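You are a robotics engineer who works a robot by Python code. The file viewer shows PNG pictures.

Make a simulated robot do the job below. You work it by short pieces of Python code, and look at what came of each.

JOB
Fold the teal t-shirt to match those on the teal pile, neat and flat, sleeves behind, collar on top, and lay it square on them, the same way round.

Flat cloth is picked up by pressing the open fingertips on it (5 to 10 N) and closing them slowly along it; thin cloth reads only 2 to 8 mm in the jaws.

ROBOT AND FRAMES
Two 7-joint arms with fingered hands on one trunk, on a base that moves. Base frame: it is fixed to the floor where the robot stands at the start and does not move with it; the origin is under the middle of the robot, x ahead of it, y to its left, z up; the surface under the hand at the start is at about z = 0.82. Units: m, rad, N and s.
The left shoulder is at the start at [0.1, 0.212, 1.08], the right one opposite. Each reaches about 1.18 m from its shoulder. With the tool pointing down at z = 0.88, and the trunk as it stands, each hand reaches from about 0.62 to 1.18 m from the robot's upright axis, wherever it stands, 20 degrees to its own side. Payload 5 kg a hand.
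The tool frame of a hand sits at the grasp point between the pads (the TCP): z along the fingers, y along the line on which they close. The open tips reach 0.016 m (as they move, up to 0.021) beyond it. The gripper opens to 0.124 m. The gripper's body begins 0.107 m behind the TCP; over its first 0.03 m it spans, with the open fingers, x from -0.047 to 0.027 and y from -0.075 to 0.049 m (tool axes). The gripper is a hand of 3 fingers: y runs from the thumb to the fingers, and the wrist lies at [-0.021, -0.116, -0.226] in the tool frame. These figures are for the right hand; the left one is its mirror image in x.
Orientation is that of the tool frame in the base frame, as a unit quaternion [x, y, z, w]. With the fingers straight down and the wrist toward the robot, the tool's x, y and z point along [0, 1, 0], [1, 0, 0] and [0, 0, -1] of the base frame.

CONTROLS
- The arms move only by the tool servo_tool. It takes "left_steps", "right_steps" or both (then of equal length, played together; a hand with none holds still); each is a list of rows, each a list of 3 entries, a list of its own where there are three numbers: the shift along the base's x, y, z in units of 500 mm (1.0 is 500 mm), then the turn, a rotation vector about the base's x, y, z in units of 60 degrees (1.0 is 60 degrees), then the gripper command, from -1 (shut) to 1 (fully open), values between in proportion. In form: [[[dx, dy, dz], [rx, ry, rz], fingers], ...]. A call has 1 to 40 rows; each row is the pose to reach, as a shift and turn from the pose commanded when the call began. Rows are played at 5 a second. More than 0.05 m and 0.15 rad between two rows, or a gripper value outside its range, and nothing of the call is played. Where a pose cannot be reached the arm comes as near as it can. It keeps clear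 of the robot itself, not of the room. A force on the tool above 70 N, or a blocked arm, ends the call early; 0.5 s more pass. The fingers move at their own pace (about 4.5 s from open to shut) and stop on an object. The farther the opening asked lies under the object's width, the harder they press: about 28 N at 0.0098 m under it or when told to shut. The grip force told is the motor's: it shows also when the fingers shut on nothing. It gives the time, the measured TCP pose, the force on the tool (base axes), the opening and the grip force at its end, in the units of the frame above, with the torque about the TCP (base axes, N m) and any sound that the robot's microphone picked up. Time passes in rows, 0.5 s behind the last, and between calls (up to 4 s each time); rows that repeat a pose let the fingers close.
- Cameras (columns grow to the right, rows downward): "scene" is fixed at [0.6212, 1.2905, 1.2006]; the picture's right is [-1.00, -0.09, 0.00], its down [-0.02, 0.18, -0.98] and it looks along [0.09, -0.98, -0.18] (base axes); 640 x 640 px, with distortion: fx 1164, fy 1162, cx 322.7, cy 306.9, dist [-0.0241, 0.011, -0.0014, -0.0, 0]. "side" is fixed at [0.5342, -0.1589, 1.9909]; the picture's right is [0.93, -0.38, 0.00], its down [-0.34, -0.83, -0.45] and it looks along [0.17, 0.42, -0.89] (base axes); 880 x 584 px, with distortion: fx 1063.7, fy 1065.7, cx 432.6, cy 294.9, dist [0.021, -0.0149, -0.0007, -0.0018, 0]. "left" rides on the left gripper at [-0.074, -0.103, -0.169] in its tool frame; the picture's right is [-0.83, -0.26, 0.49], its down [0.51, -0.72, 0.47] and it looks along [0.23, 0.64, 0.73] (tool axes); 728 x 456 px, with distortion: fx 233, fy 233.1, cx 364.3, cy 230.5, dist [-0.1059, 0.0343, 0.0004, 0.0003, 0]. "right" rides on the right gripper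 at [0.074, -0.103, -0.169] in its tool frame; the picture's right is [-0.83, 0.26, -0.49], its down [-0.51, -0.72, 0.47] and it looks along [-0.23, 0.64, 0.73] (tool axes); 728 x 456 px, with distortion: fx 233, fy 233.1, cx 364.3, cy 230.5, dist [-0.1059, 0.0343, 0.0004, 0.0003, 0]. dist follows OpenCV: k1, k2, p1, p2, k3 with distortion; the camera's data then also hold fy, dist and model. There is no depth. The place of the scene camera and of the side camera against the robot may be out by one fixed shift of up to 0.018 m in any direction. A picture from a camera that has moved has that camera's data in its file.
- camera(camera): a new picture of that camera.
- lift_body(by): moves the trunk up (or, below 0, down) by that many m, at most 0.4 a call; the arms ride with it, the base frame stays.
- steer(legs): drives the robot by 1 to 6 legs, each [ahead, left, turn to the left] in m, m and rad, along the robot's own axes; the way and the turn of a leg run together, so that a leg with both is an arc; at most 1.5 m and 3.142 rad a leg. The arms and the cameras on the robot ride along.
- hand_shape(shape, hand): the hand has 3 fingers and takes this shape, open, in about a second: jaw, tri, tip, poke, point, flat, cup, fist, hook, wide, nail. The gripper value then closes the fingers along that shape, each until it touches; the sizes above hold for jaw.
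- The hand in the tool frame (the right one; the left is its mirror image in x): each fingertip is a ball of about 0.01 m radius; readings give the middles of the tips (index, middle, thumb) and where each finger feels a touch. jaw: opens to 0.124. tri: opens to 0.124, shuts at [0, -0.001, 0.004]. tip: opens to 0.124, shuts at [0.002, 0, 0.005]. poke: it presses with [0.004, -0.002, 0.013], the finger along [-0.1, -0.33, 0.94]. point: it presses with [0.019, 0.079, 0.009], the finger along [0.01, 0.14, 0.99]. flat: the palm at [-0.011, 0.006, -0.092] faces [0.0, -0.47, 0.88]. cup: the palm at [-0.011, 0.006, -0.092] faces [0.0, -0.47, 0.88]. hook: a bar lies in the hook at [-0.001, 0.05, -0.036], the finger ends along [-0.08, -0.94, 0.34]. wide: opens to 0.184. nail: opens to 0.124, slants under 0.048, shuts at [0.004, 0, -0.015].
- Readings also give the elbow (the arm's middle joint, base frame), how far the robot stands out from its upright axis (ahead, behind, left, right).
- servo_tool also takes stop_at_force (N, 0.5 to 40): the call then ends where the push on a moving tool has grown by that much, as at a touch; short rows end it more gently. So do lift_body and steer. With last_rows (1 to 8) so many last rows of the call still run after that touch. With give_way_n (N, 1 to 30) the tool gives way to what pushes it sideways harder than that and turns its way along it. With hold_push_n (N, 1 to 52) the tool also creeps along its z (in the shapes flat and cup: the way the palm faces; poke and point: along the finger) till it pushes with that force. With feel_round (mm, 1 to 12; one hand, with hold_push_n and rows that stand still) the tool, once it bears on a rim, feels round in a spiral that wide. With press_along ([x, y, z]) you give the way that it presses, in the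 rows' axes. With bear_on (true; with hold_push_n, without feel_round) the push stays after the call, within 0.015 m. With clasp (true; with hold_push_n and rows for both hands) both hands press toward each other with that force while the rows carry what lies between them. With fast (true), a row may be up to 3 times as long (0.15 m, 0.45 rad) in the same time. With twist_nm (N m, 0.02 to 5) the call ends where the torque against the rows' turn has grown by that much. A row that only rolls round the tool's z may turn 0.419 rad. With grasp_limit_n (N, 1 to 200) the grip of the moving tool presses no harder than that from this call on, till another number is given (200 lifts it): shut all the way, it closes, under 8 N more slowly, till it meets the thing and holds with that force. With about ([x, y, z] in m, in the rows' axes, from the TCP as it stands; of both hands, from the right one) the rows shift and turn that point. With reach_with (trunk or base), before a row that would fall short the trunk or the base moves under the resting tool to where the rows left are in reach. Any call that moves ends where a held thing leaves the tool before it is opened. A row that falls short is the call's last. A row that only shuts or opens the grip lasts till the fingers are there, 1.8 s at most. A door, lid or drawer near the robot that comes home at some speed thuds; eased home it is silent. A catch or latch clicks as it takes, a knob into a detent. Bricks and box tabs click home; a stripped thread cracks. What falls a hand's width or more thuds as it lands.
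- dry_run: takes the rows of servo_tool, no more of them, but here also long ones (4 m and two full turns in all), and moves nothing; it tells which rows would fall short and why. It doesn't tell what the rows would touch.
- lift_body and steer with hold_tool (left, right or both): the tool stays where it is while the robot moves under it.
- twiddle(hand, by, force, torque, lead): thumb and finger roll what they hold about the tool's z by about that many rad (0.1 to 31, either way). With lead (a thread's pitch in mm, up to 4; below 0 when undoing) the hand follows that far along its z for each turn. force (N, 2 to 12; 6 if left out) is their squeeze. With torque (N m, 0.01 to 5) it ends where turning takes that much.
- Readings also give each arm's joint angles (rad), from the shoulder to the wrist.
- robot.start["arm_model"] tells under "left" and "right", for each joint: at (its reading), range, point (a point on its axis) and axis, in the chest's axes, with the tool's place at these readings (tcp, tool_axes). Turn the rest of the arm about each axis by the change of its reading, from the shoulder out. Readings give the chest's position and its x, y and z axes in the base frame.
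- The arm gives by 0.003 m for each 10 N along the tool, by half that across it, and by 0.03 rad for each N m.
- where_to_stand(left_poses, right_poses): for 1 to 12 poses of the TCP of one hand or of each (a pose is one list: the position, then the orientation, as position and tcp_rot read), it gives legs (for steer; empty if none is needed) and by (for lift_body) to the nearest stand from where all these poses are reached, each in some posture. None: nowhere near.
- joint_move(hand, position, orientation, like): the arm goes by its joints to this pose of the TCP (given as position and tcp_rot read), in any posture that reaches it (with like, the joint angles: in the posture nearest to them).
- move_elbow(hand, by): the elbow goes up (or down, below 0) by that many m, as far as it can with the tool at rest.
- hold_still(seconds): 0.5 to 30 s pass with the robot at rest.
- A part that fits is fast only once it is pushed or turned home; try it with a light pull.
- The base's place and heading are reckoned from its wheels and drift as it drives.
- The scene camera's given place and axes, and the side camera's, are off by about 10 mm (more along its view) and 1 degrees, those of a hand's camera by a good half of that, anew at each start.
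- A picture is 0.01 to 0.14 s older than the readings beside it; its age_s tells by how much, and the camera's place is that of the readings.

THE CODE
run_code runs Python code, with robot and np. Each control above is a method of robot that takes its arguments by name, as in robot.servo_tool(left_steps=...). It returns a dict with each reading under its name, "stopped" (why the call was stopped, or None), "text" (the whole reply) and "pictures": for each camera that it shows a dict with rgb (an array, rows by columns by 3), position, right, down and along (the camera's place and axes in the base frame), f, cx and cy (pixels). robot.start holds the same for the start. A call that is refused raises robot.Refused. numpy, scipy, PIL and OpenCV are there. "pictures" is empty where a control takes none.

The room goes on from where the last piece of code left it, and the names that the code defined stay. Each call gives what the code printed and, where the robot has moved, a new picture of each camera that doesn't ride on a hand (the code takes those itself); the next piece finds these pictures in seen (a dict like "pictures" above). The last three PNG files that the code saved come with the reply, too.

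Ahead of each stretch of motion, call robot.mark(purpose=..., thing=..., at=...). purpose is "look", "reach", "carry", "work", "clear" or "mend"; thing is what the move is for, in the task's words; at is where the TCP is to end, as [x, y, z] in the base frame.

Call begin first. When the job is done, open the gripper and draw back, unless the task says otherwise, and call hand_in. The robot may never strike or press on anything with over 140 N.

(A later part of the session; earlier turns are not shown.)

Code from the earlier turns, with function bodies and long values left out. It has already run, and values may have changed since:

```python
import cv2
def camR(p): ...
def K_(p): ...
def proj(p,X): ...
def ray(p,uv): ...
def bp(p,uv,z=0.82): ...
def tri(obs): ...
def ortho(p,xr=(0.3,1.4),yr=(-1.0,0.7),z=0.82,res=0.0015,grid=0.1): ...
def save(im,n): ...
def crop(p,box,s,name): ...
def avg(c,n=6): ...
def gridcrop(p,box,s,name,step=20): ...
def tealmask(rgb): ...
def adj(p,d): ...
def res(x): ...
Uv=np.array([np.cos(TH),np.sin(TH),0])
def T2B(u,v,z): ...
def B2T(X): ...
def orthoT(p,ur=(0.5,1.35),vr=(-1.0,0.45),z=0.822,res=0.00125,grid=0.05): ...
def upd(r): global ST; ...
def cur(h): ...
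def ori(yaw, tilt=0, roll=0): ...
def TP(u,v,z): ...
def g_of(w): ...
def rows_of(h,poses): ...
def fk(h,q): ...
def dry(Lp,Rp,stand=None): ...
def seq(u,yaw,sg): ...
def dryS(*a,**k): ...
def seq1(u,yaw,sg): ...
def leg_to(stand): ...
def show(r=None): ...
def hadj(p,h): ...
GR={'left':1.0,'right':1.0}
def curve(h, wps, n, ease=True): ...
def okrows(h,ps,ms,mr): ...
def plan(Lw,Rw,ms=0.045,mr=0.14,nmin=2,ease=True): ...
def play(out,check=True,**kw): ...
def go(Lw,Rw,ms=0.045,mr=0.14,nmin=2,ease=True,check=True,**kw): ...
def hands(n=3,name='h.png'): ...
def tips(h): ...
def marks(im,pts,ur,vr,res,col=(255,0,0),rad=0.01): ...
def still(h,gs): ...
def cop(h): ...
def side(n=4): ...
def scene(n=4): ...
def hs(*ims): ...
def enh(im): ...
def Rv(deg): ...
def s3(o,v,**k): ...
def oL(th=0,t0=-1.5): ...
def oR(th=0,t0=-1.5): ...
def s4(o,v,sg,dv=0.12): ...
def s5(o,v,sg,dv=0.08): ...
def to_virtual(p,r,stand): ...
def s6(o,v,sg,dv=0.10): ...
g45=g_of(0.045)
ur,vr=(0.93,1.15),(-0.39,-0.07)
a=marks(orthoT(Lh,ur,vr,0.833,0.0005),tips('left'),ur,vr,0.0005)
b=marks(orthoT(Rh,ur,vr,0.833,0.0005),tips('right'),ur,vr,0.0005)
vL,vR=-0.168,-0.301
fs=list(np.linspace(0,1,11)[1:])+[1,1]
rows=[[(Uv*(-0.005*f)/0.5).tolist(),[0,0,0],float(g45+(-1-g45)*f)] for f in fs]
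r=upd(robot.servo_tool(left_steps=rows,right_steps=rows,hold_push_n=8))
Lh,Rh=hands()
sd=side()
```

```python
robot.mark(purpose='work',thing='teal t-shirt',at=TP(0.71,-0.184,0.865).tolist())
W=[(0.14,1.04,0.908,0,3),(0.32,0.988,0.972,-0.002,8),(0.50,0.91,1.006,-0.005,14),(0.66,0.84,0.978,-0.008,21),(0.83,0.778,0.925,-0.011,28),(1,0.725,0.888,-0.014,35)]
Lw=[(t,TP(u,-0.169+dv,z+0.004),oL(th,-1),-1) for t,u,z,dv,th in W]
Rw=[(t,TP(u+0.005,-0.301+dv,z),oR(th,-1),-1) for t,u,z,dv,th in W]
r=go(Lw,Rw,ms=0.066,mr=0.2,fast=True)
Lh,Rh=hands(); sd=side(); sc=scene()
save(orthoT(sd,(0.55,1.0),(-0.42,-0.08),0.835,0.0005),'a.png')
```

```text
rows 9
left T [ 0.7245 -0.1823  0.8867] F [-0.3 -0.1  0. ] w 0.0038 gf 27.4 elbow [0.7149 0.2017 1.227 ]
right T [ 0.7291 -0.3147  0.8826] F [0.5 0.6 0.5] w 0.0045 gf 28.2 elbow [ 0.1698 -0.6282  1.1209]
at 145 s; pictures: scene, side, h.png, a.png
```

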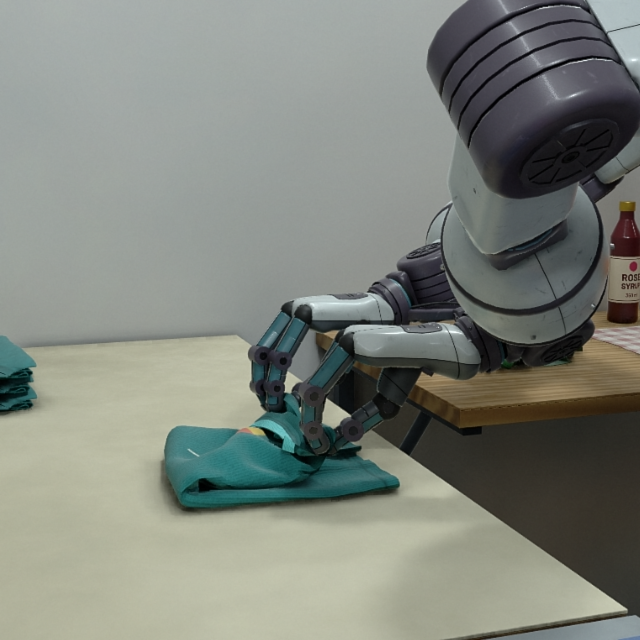

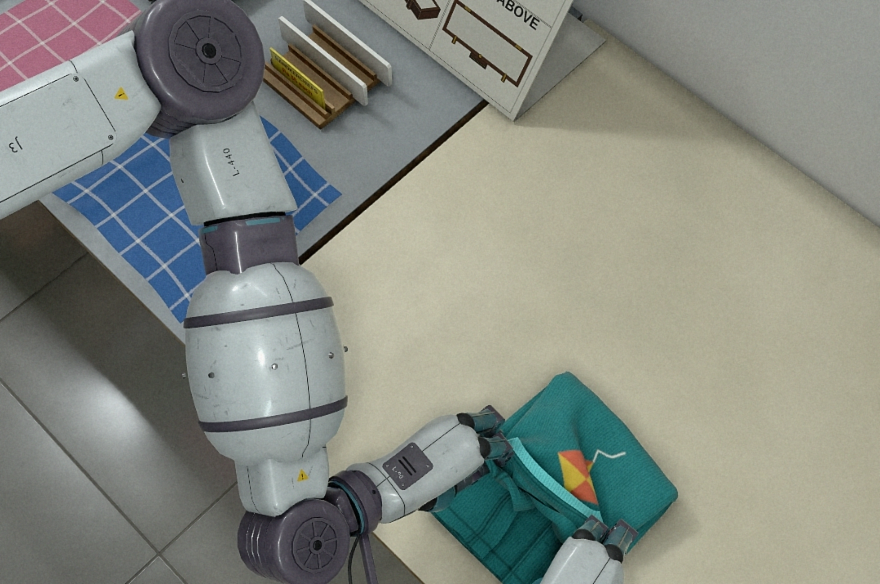

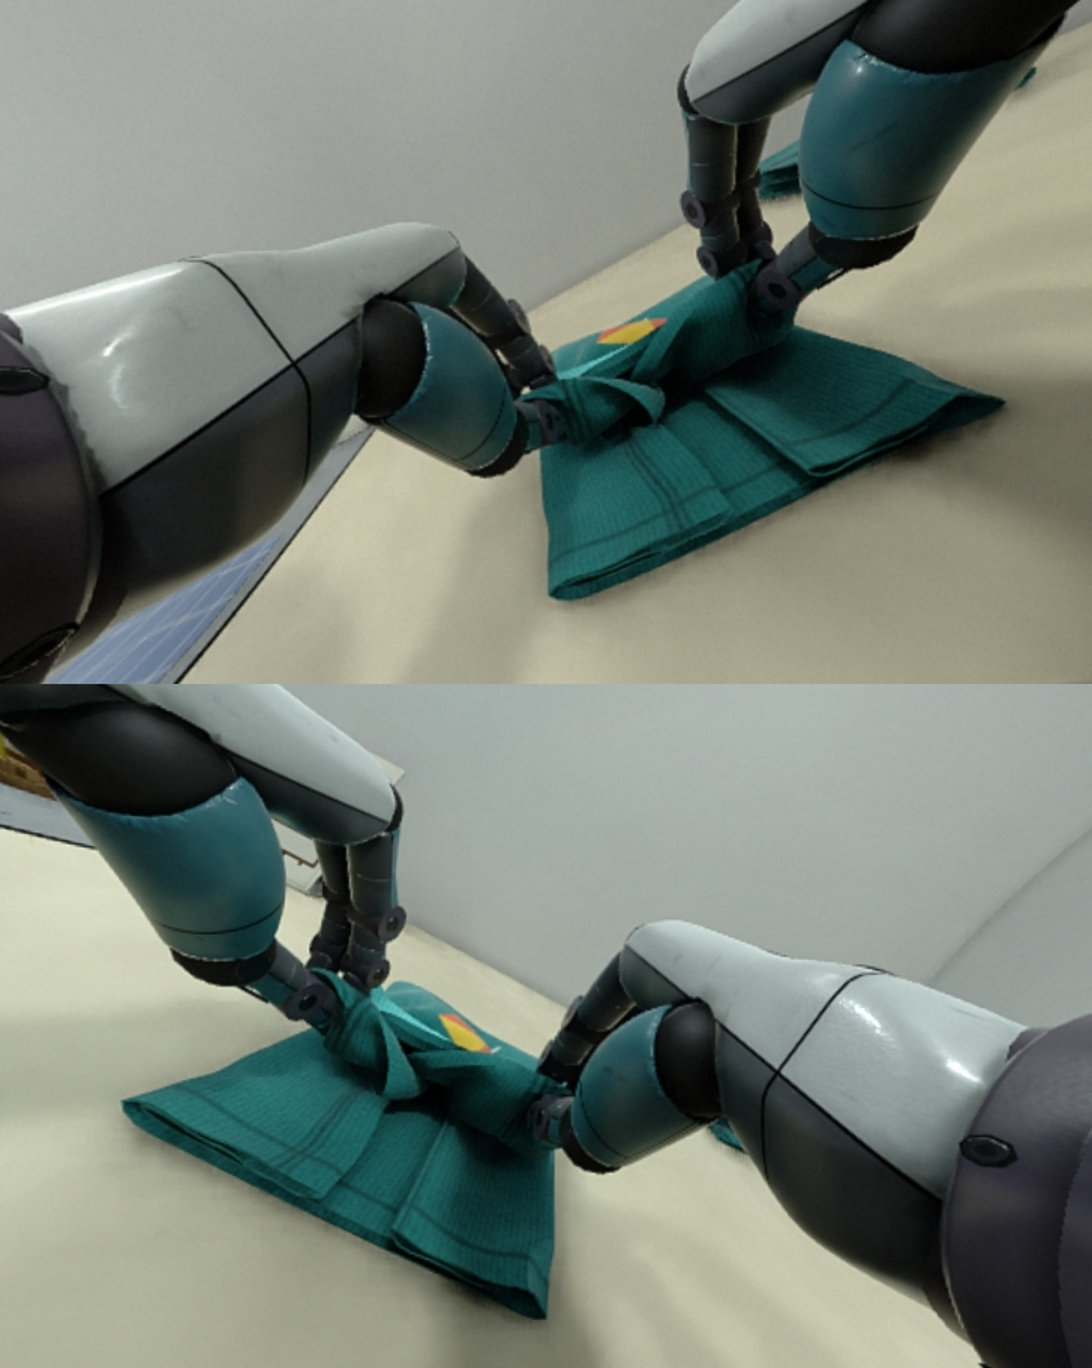

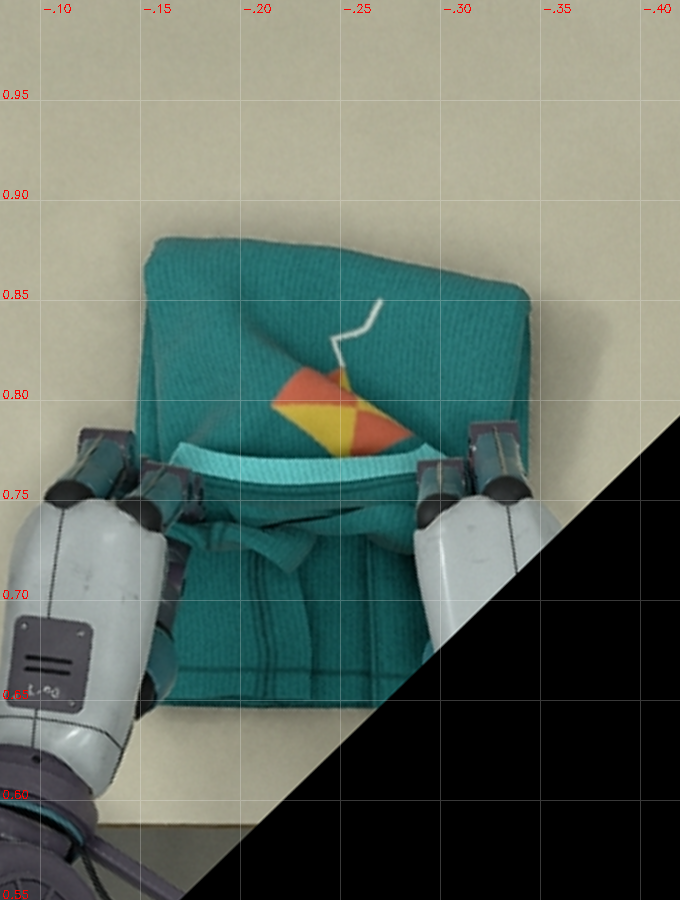

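```python
r=go([(1,TP(0.703,-0.184,0.869),oL(42,-1),-1)],[(1,TP(0.703,-0.317,0.865),oR(42,-1),-1)],ms=0.012)
robot.mark(purpose='clear',thing='teal t-shirt',at=TP(0.68,-0.184,0.92).tolist())
g3=g_of(0.032)
r=upd(robot.servo_tool(left_steps=still('left',[g3]),right_steps=still('right',[g3]))); GR['left']=GR['right']=g3; show(r)
r=go([(0.4,TP(0.672,-0.184,0.878),oL(40,-1),g3),(1,TP(0.68,-0.175,0.935),oL(22,-1),g3)],[(0.4,TP(0.672,-0.317,0.874),oR(40,-1),g3),(1,TP(0.68,-0.326,0.931),oR(22,-1),g3)],ms=0.022)
Lh,Rh=hands(); sd=side(); sc=scene()
save(orthoT(sd,(0.55,1.0),(-0.42,-0.08),0.845,0.0005),'a.png'); crop(sc,(130,380,440,540),4,'b.png')
```

```text
rows 4
left T [ 0.7032 -0.185   0.8697] F [-0.1  0.2  0.7] w 0.0032 gf 27.3 elbow [0.7029 0.1851 1.1801]
right T [ 0.7031 -0.3182  0.8647] F [0.5 0.4 0.8] w 0.0045 gf 27.7 elbow [ 0.1233 -0.6144  1.0871]
left T [ 0.7029 -0.1848  0.8694] F [-0.4  0.6  0.4] w 0.0344 gf 5.9 elbow [0.7029 0.1851 1.1801]
right T [ 0.703  -0.3183  0.8647] F [-0.   0.2  0.4] w 0.0338 gf 6.7 elbow [ 0.1233 -0.6144  1.0871]
rows 7
STOPPED stopped in row 5 (right hand): the held thing left the tool; the commanded pose is now the measured one
left T [ 0.6732 -0.1818  0.8966] F [-0.1  0.4  0.2] w 0.0319 gf 0.1 elbow [0.6943 0.2308 1.157 ]
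right T [ 0.6723 -0.3207  0.8934] F [ 0.2 -0.1  0.9] w 0.0331 gf 0.1 elbow [ 0.1261 -0.642   1.146 ]
at 151 s; pictures: scene, side, h.png, a.png, b.png
```

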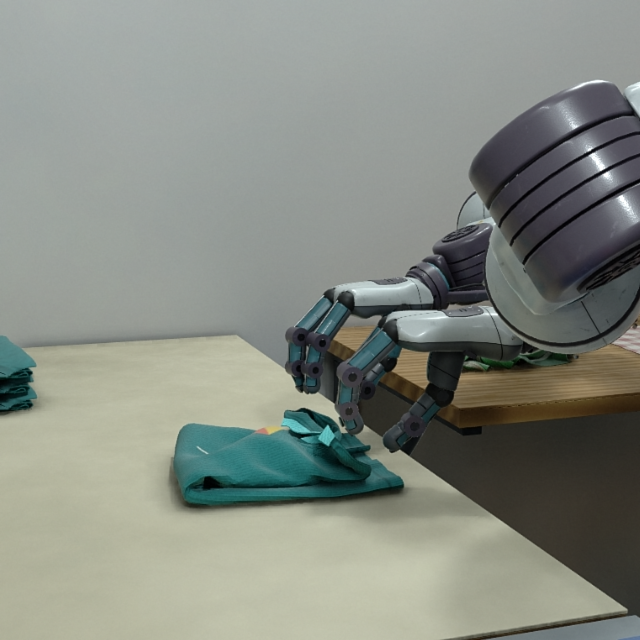

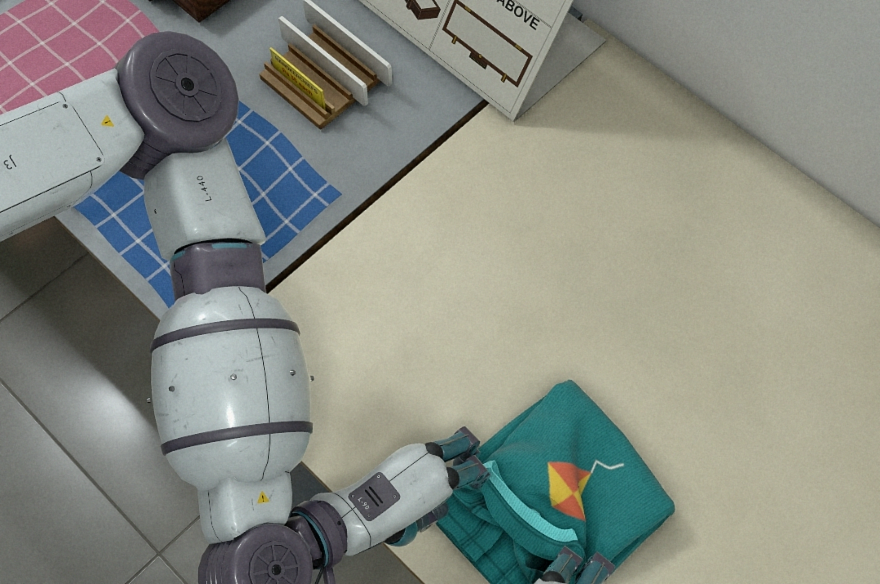

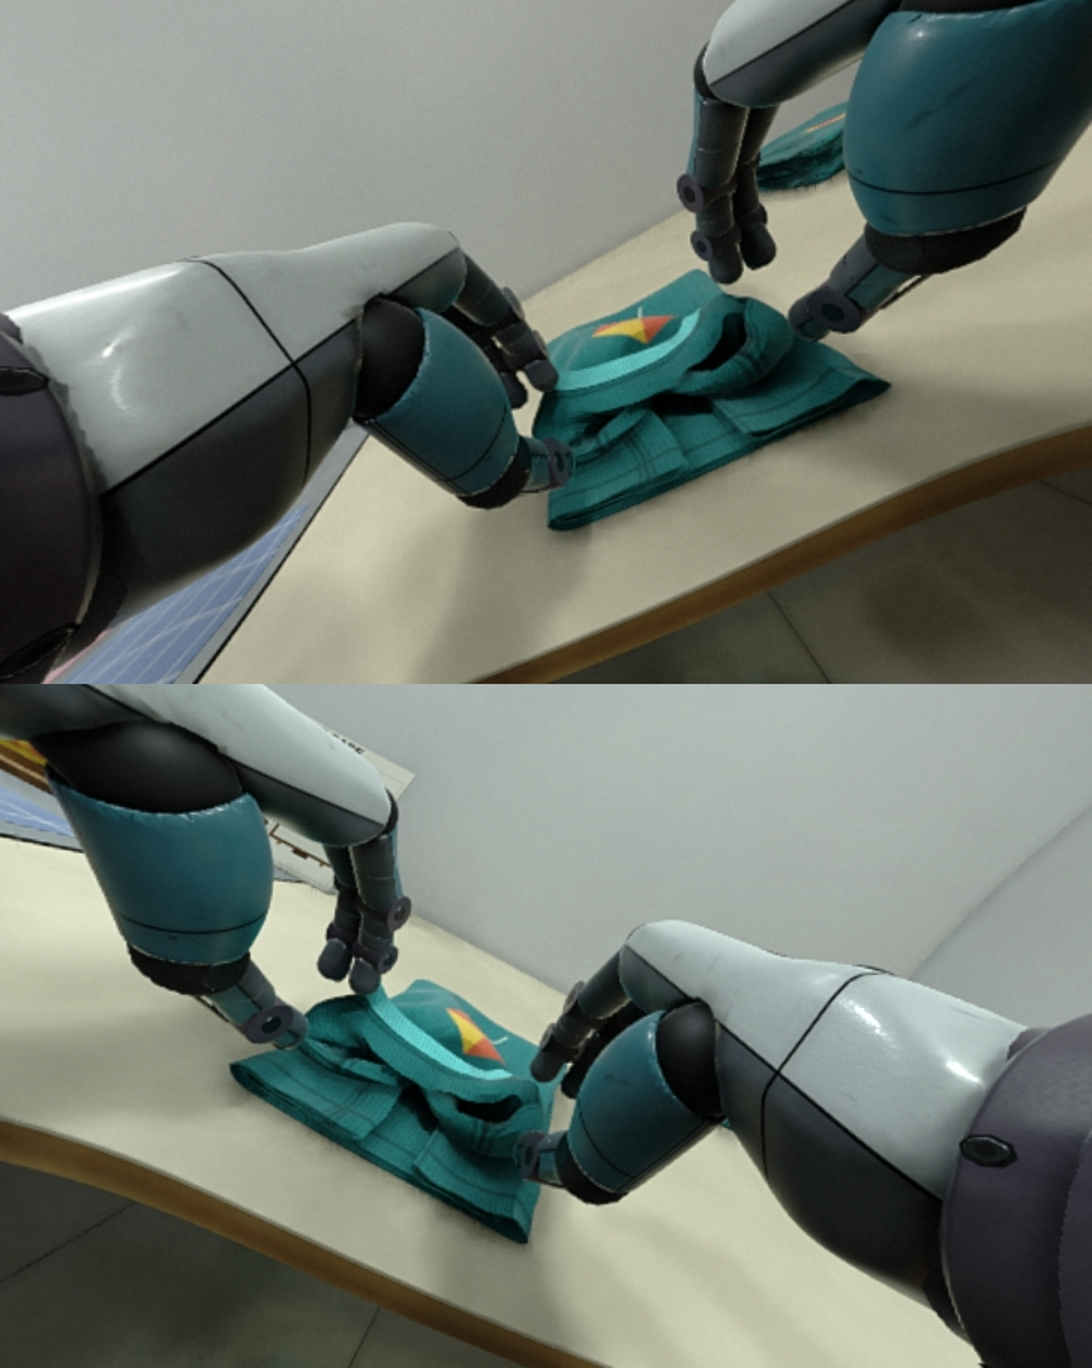

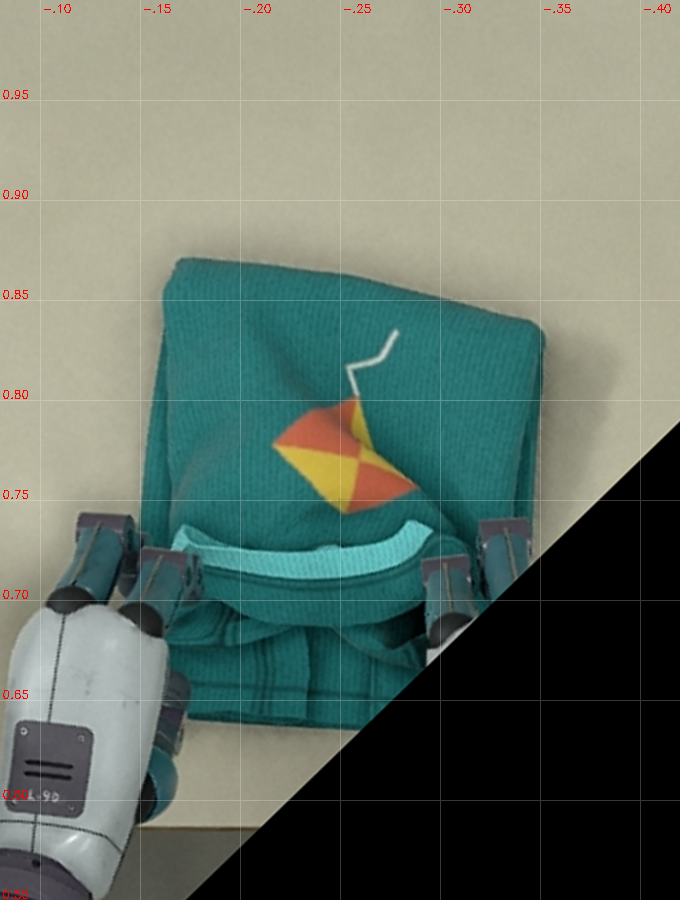

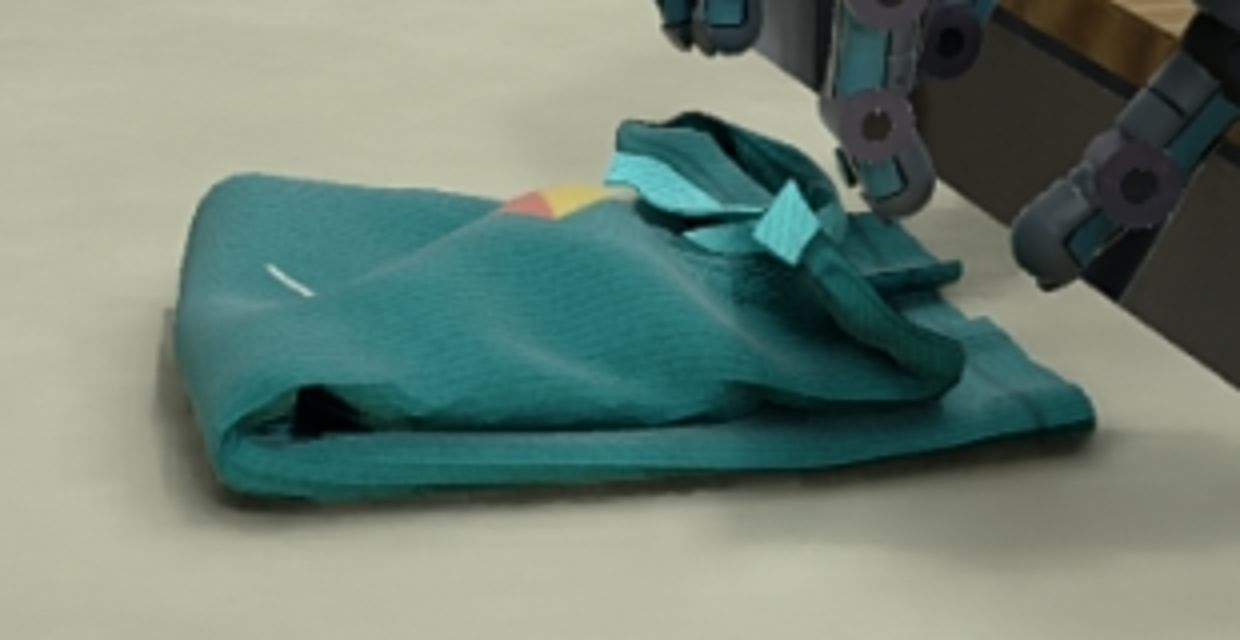

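```python
Lh=hadj(avg('left',8),'left'); Rh=hadj(avg('right',8),'right')
gridcrop(Lh,(340,160,610,370),5,'a.png',20); gridcrop(Rh,(140,180,400,390),5,'b.png',20)
def kitepts(p,box):
    f=p['rgb'][box[1]:box[3],box[0]:box[2]].astype(int); m=((f[...,0]-f[...,2])>45)&(f[...,0]>110)
    cs,_=cv2.findContours(m.astype(np.uint8),cv2.RETR_EXTERNAL,cv2.CHAIN_APPROX_NONE); c=max(cs,key=cv2.contourArea)
    return (cv2.approxPolyDP(c,1.5,True).reshape(-1,2)+box[:2]).tolist()
print(kitepts(sd,(530,440,610,530)),kitepts(sc,(240,415,300,445)),kitepts(Lh,(385,200,455,240)),kitepts(Rh,(290,205,345,260)))
gridcrop(sd,(450,370,690,584),5,'c.png',20)
```

```text
[[548, 463], [550, 498], [553, 506], [583, 519], [580, 492], [589, 473], [579, 470], [568, 463]] [[257, 431], [270, 433], [280, 428], [268, 426]] [[445, 211], [425, 212], [402, 217], [397, 223], [418, 222], [430, 227]] [[299, 217], [307, 230], [310, 245], [332, 249], [325, 237], [308, 219]]
at 151 s; pictures: a.png, b.png, c.png
```

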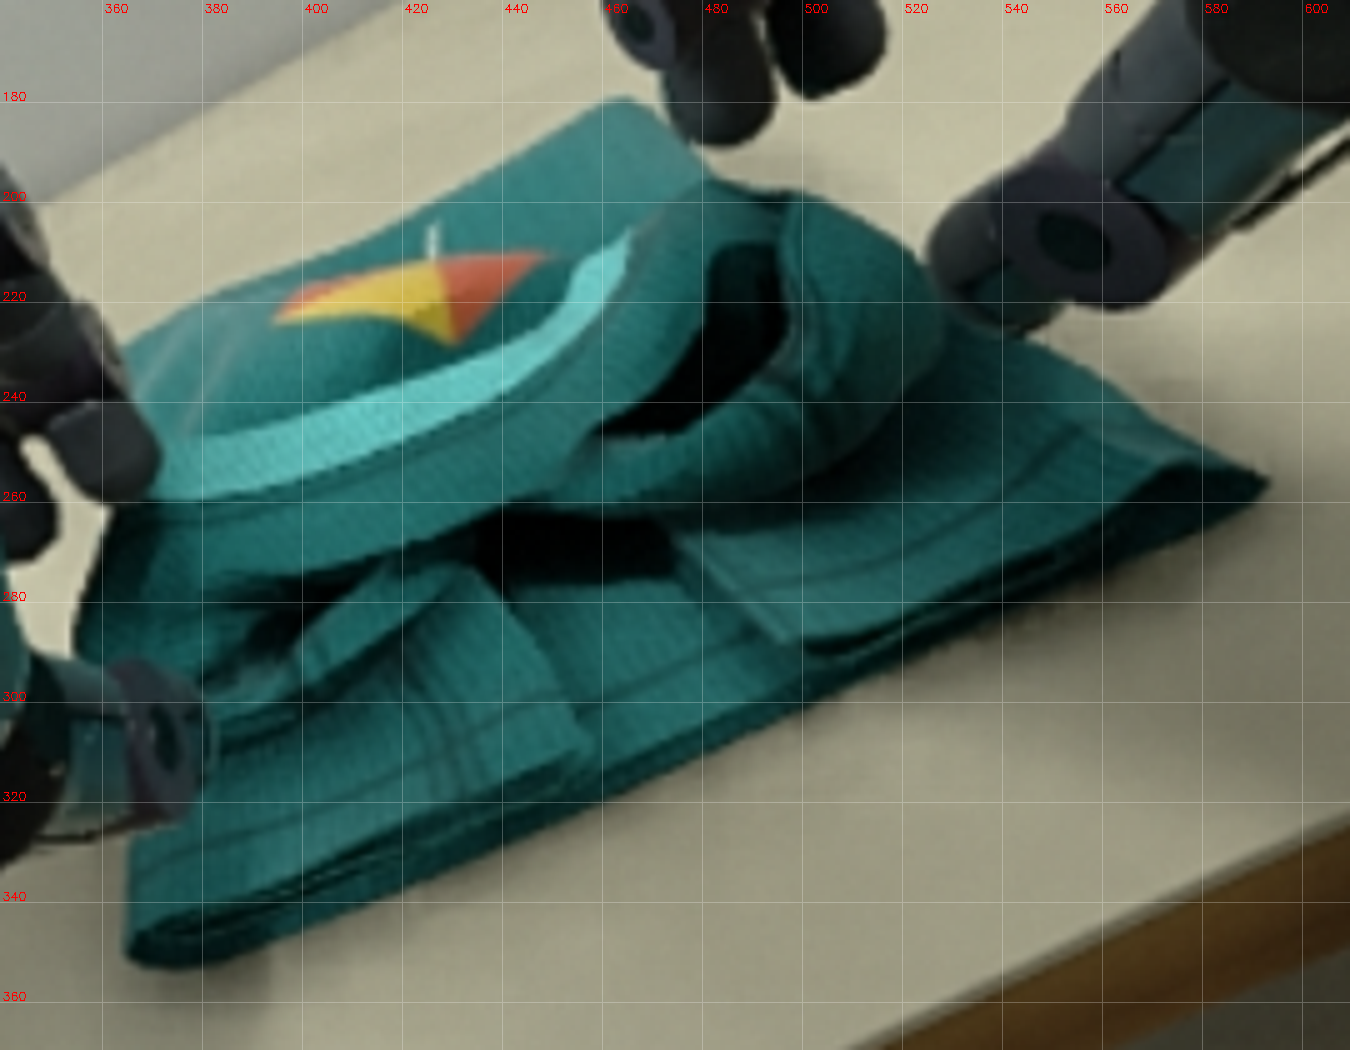

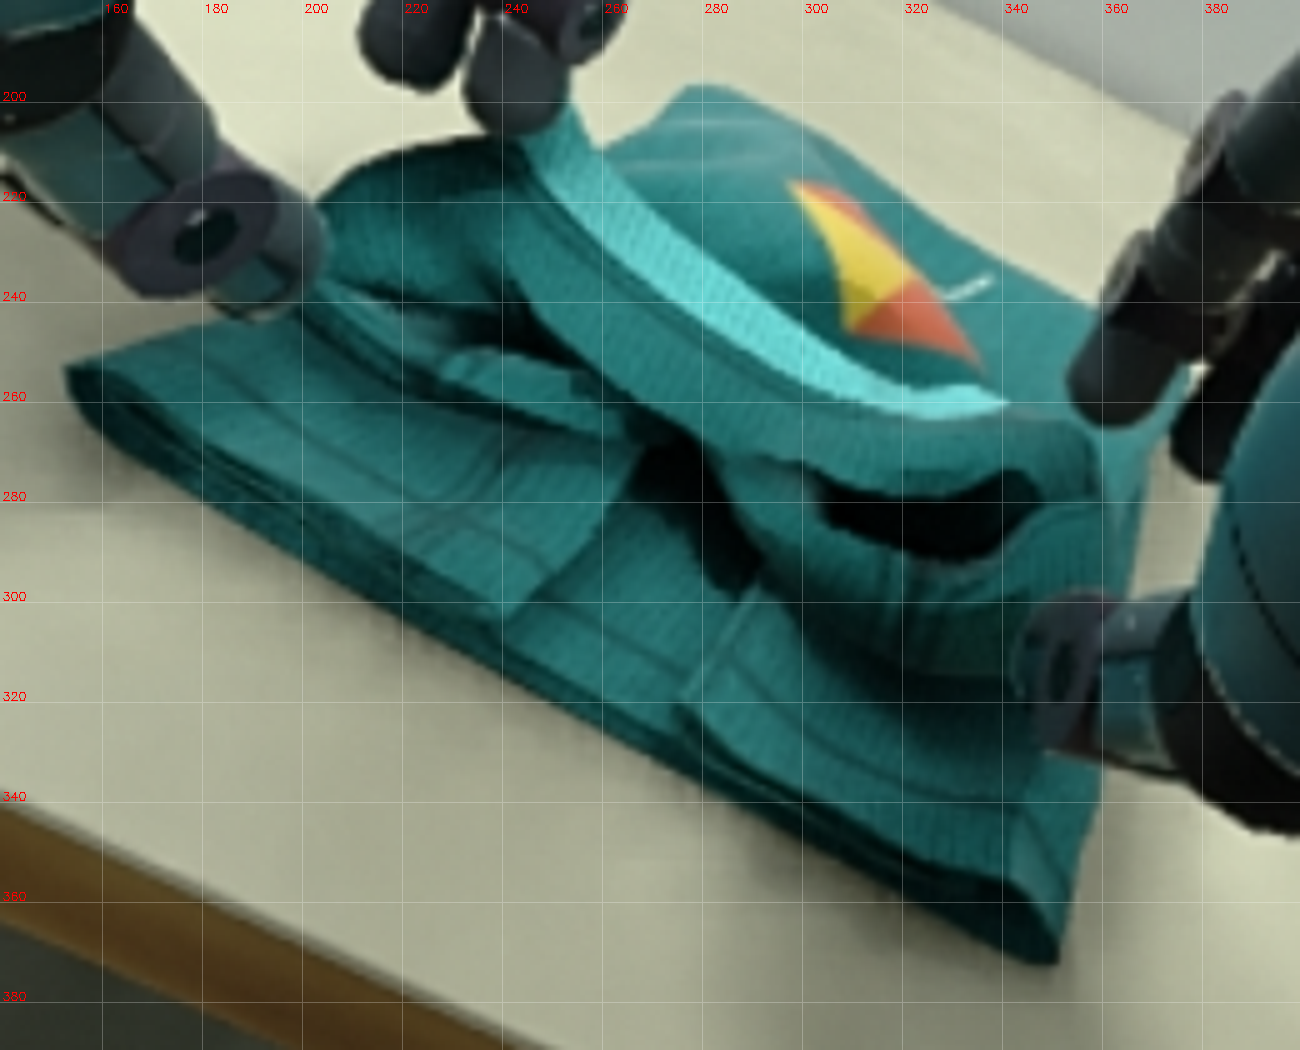

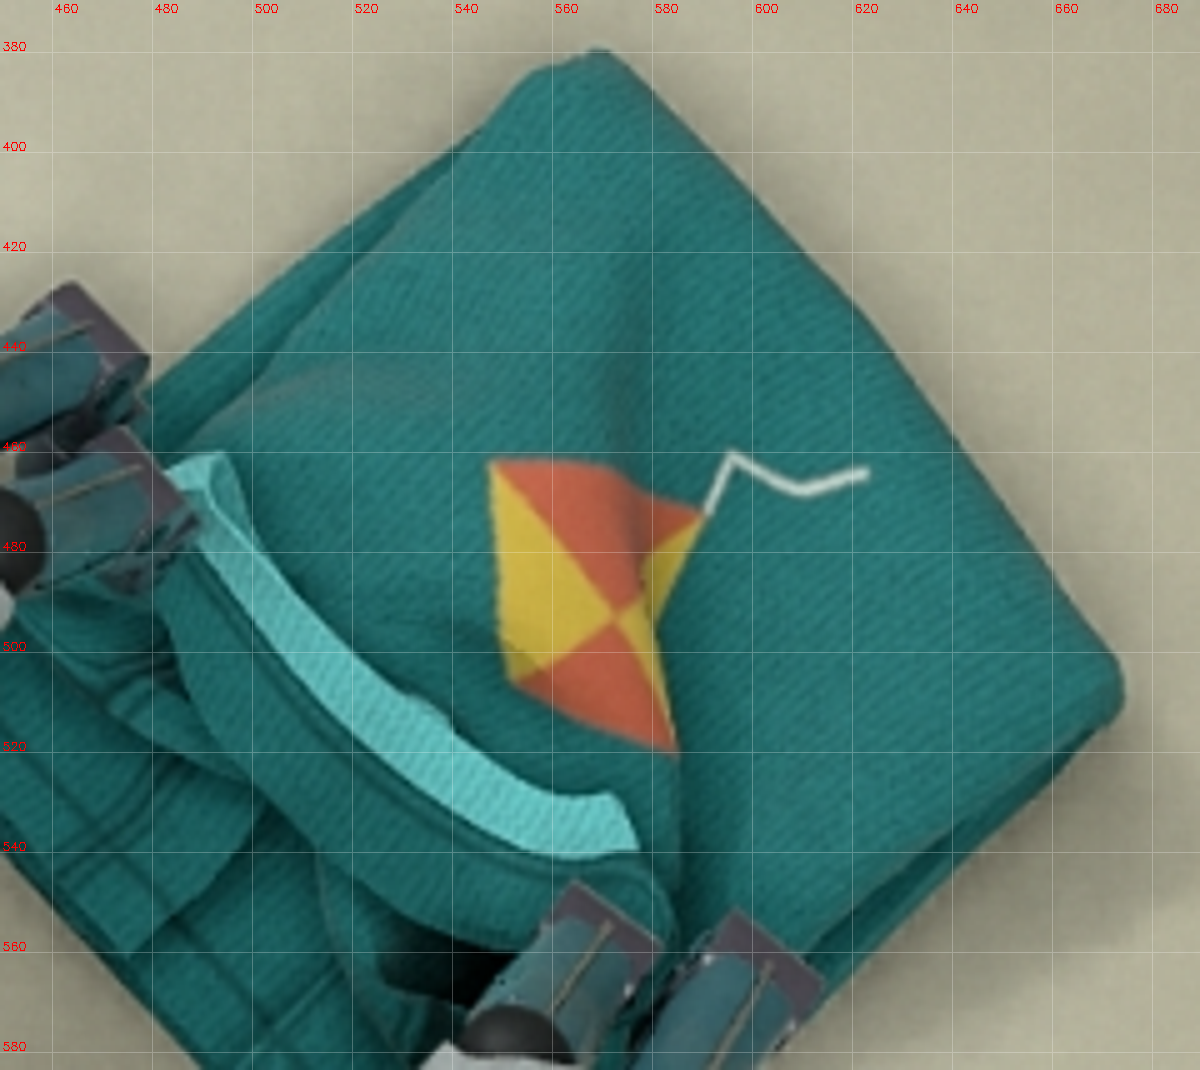

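```python
for n,o in {'kiteL':[(sd,(547.5,462)),(Lh,(394,224)),(Rh,(297,216))],'kiteC':[(sd,(573,494)),(Lh,(428,216)),(Rh,(316,239))],'kiteTop':[(sd,(551.5,506)),(Lh,(431,228.5)),(Rh,(308.5,246))],
 'kiteR':[(sd,(585,520)),(Lh,(449,211)),(Rh,(336,253))],'tail':[(sd,(623,464)),(Lh,(426,204.5)),(Rh,(338,235.5))],
 'neckR':[(sd,(577.5,539.5)),(Lh,(466,206)),(Rh,(341,260))],'neckL':[(sd,(493,460)),(sc,(328,425))],
 'hemL':[(Lh,(365,349)),(Rh,(153,253))],'hemR':[(Lh,(593,256)),(Rh,(350,372))],'foldR':[(sd,(673,505)),(Lh,(464,179))],'foldL':[(sd,(569,380)),(Rh,(279,197))]}.items():
    X,e=tri(o); print(n,B2T(X),[x.tolist() for x in e])
print('table edge',B2T(bp(Lh,(600,325),0.822)),B2T(bp(Rh,(160,353),0.822)),B2T(bp(sd,(350,504),0.822)))
```

```text
kiteL [ 0.7651 -0.2253  0.8817] [[2.3, 3.3], [-2.5, 3.8], [2.1, -2.3]]
kiteC [ 0.7592 -0.2644  0.8707] [[-0.6, 2.8], [-3.8, 5.6], [6.3, -1.8]]
kiteTop [ 0.7347 -0.2583  0.8677] [[1.4, 3.8], [-3.7, 3.9], [3.1, -1.9]]
kiteR [ 0.7484 -0.2911  0.8692] [[-0.3, 1.4], [-1.6, 3.5], [3.5, -1.6]]
tail [ 0.8271 -0.2832  0.8604] [[1.4, 3.6], [-2.3, 4.0], [2.8, -2.3]]
neckR [ 0.7237 -0.3002  0.8767] [[-0.5, 2.9], [-4.4, 4.6], [5.2, -1.3]]
neckL [ 0.7217 -0.1785  0.8928] [[-1.7, 0.9], [-1.9, -0.5]]
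hemL [ 0.6379 -0.1569  0.8459] [[0.4, 0.8], [0.6, -0.8]]
hemR [ 0.6061 -0.3295  0.8596] [[0.6, 0.5], [0.2, -0.6]]
foldR [ 0.8246 -0.3514  0.8734] [[1.5, 3.7], [-2.8, 0.6]]
foldL [ 0.8654 -0.167   0.8519] [[-2.7, -1.3], [1.9, 0.9]]
table edge [[ 0.5907 -0.3121  0.822 ]] [[ 0.5894 -0.2132  0.822 ]] [[ 0.5945 -0.0864  0.822 ]]
at 151 s; pictures: none, as the robot has not moved
```

```python
print('L frame hem',B2T(bp(Lh,[(365,349),(593,256)],0.826)),'R frame hem',B2T(bp(Rh,[(153,253),(350,372)],0.826)))
oAn=ori(-25,28,-5); oSt=ori(75,0,0)
print(dryS([(TP(0.65,-0.22,0.92),oAn,-1),(TP(0.645,-0.30,0.89),oAn,-1),(TP(0.648,-0.315,0.845),oAn,-1),(TP(0.648,-0.315,0.845),oAn,-1)],
           [(TP(0.72,-0.34,0.93),ori(40,10),-1),(TP(0.77,-0.325,0.90),oSt,-1),(TP(0.775,-0.32,0.845),oSt,-1),(TP(0.85,-0.32,0.845),oSt,-1)]))
```

```text
L frame hem [[ 0.6595 -0.1476  0.826 ]
 [ 0.6367 -0.3581  0.826 ]] R frame hem [[ 0.657  -0.1405  0.826 ]
 [ 0.6347 -0.3424  0.826 ]]
every row is in reach
at 151 s; pictures: scene, side
```

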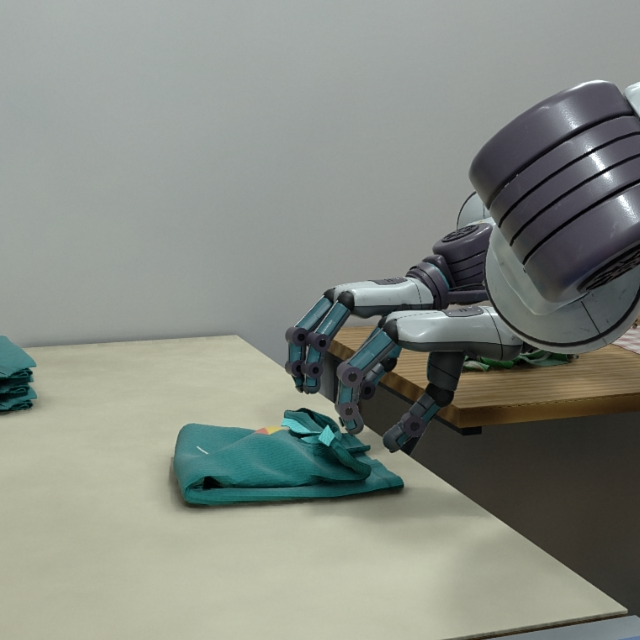

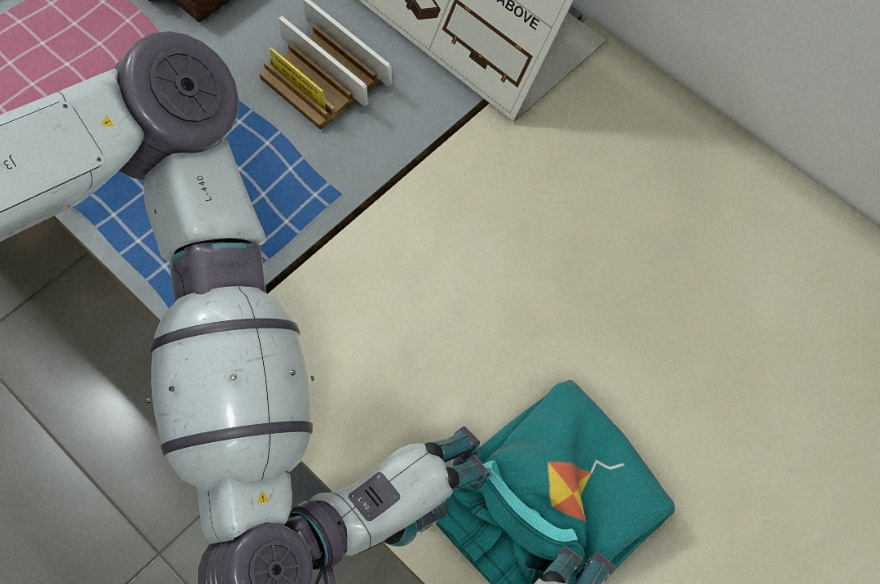

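```python
robot.mark(purpose='work',thing='teal t-shirt',at=TP(0.82,-0.322,0.848).tolist())
gc=g_of(0.006)
r=go([(0.35,TP(0.645,-0.215,0.915),ori(-12,33,-7),g_of(0.02)),(0.8,TP(0.648,-0.312,0.885),oAn,gc),(1,TP(0.657,-0.32,0.851),oAn,gc)],
     [(0.3,TP(0.695,-0.345,0.935),ori(28,20,6),g_of(0.02)),(0.8,TP(0.772,-0.322,0.895),oSt,gc),(1,TP(0.773,-0.318,0.853),oSt,gc)],ms=0.03)
r=upd(robot.servo_tool(left_steps=still('left',[gc]*6),hold_push_n=10,bear_on=True)); show(r)
r=upd(robot.servo_tool(right_steps=still('right',[gc]*7),hold_push_n=2.5)); show(r)
Lh,Rh=hands()
```

```text
rows 16
left T [ 0.6564 -0.3197  0.8541] F [-1.   0.5  7.7] w 0.0056 gf 0.1 elbow [0.6917 0.1553 1.1572]
right T [ 0.7728 -0.3176  0.8533] F [0.3 0.1 0.5] w 0.0041 gf 1.0 elbow [ 0.3856 -0.5889  1.251 ]
left T [ 0.6576 -0.3206  0.8552] F [ 1.7  0.6 11.1] w 0.0068 gf 0.1 elbow [0.6917 0.1553 1.1572]
right T [ 0.7727 -0.3175  0.8537] F [0.1 0.  0.6] w 0.0043 gf 0.2 elbow [ 0.3856 -0.5889  1.251 ]
left T [ 0.658  -0.3208  0.8558] F [ 2.2  0.5 12.5] w 0.007 gf 0.1 elbow [0.6917 0.1553 1.1572]
right T [ 0.7725 -0.3167  0.8498] F [ 0.1 -0.   0.8] w 0.0043 gf 0.7 elbow [ 0.3855 -0.589   1.2479]
at 160 s; pictures: scene, side, h.png
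```

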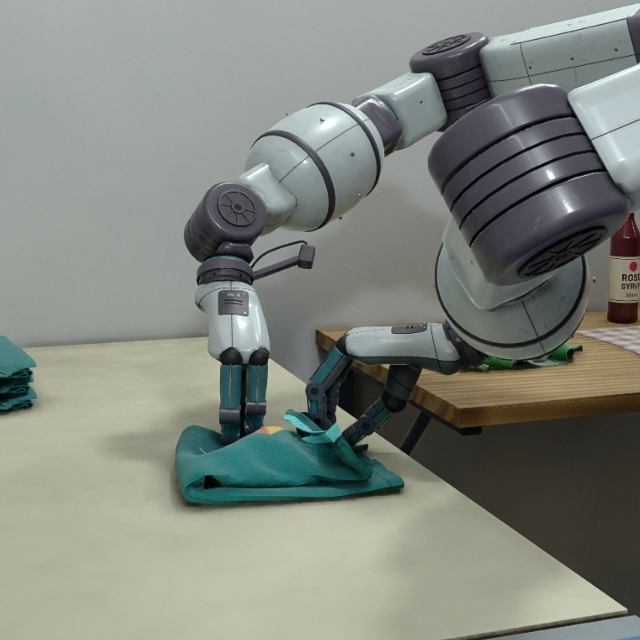

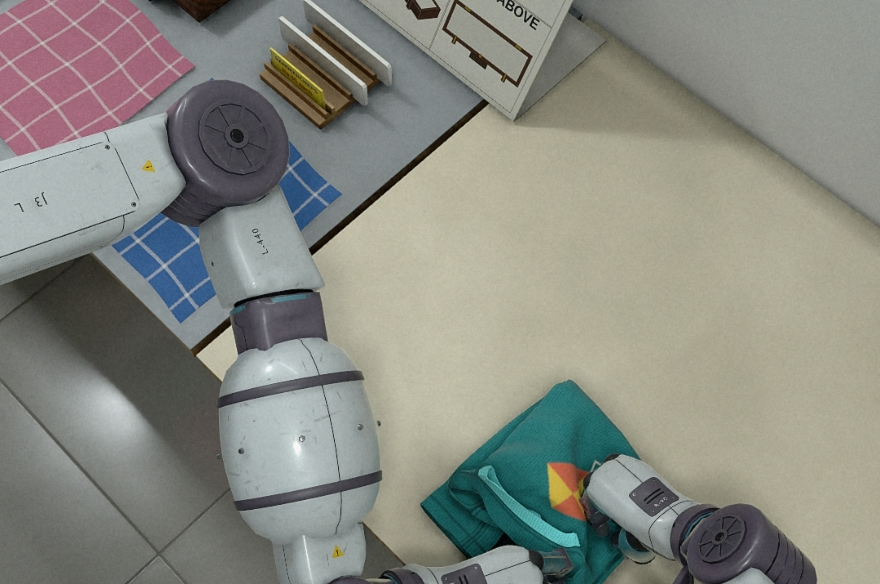

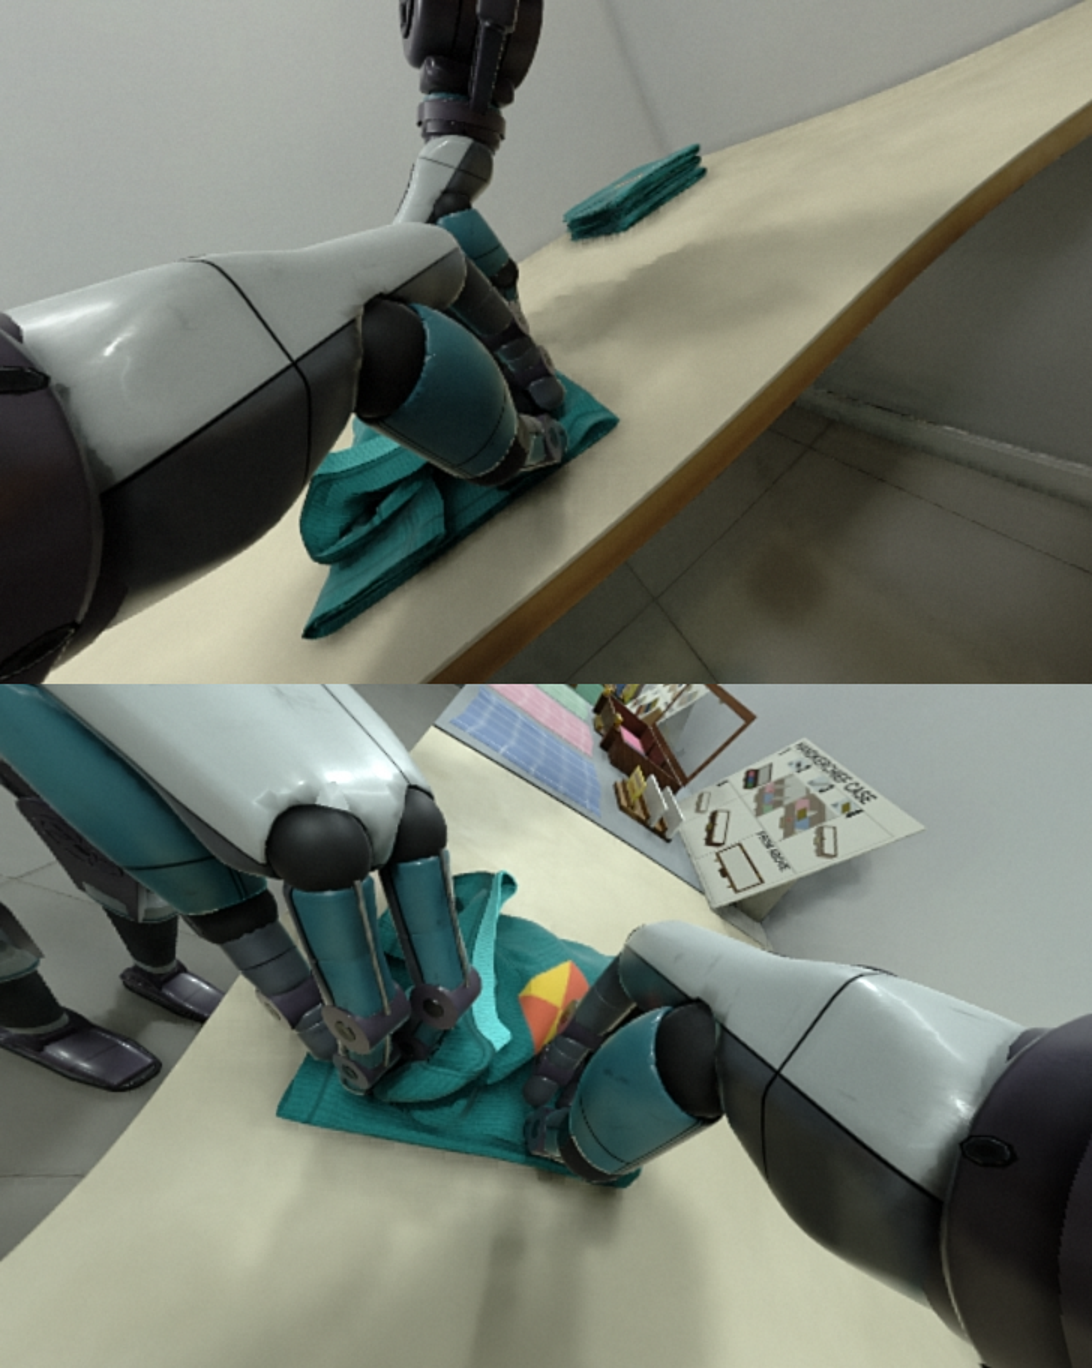

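```python
d=TP(0.998,-0.058,0)
rows=[[[0,0,-0.002/0.5],[0,0,0],gc],[[0,0,-0.0035/0.5],[0,0,0],gc]]+[[((d*0.052*f+np.array([0,0,-0.0035-0.001*f]))/0.5).tolist(),[0,0,0],gc] for f in np.linspace(0,1,9)[1:]]
r=upd(robot.servo_tool(right_steps=rows)); show(r)
Lh,Rh=hands(); sd=side()
save(orthoT(sd,(0.55,1.0),(-0.42,-0.08),0.845,0.0005),'a.png')
```

```text
STOPPED stopped in row 10 (left hand): the held thing left the tool; the commanded pose is now the measured one
left T [ 0.6602 -0.3221  0.8516] F [ 2.4 -0.1 13.9] w 0.0068 gf 0.1 elbow [0.6903 0.1546 1.1541]
right T [ 0.8242 -0.32    0.8466] F [-1.7  0.   2.4] w 0.0045 gf 0.6 elbow [ 0.4221 -0.5592  1.235 ]
at 164 s; pictures: scene, side, h.png, a.png
```

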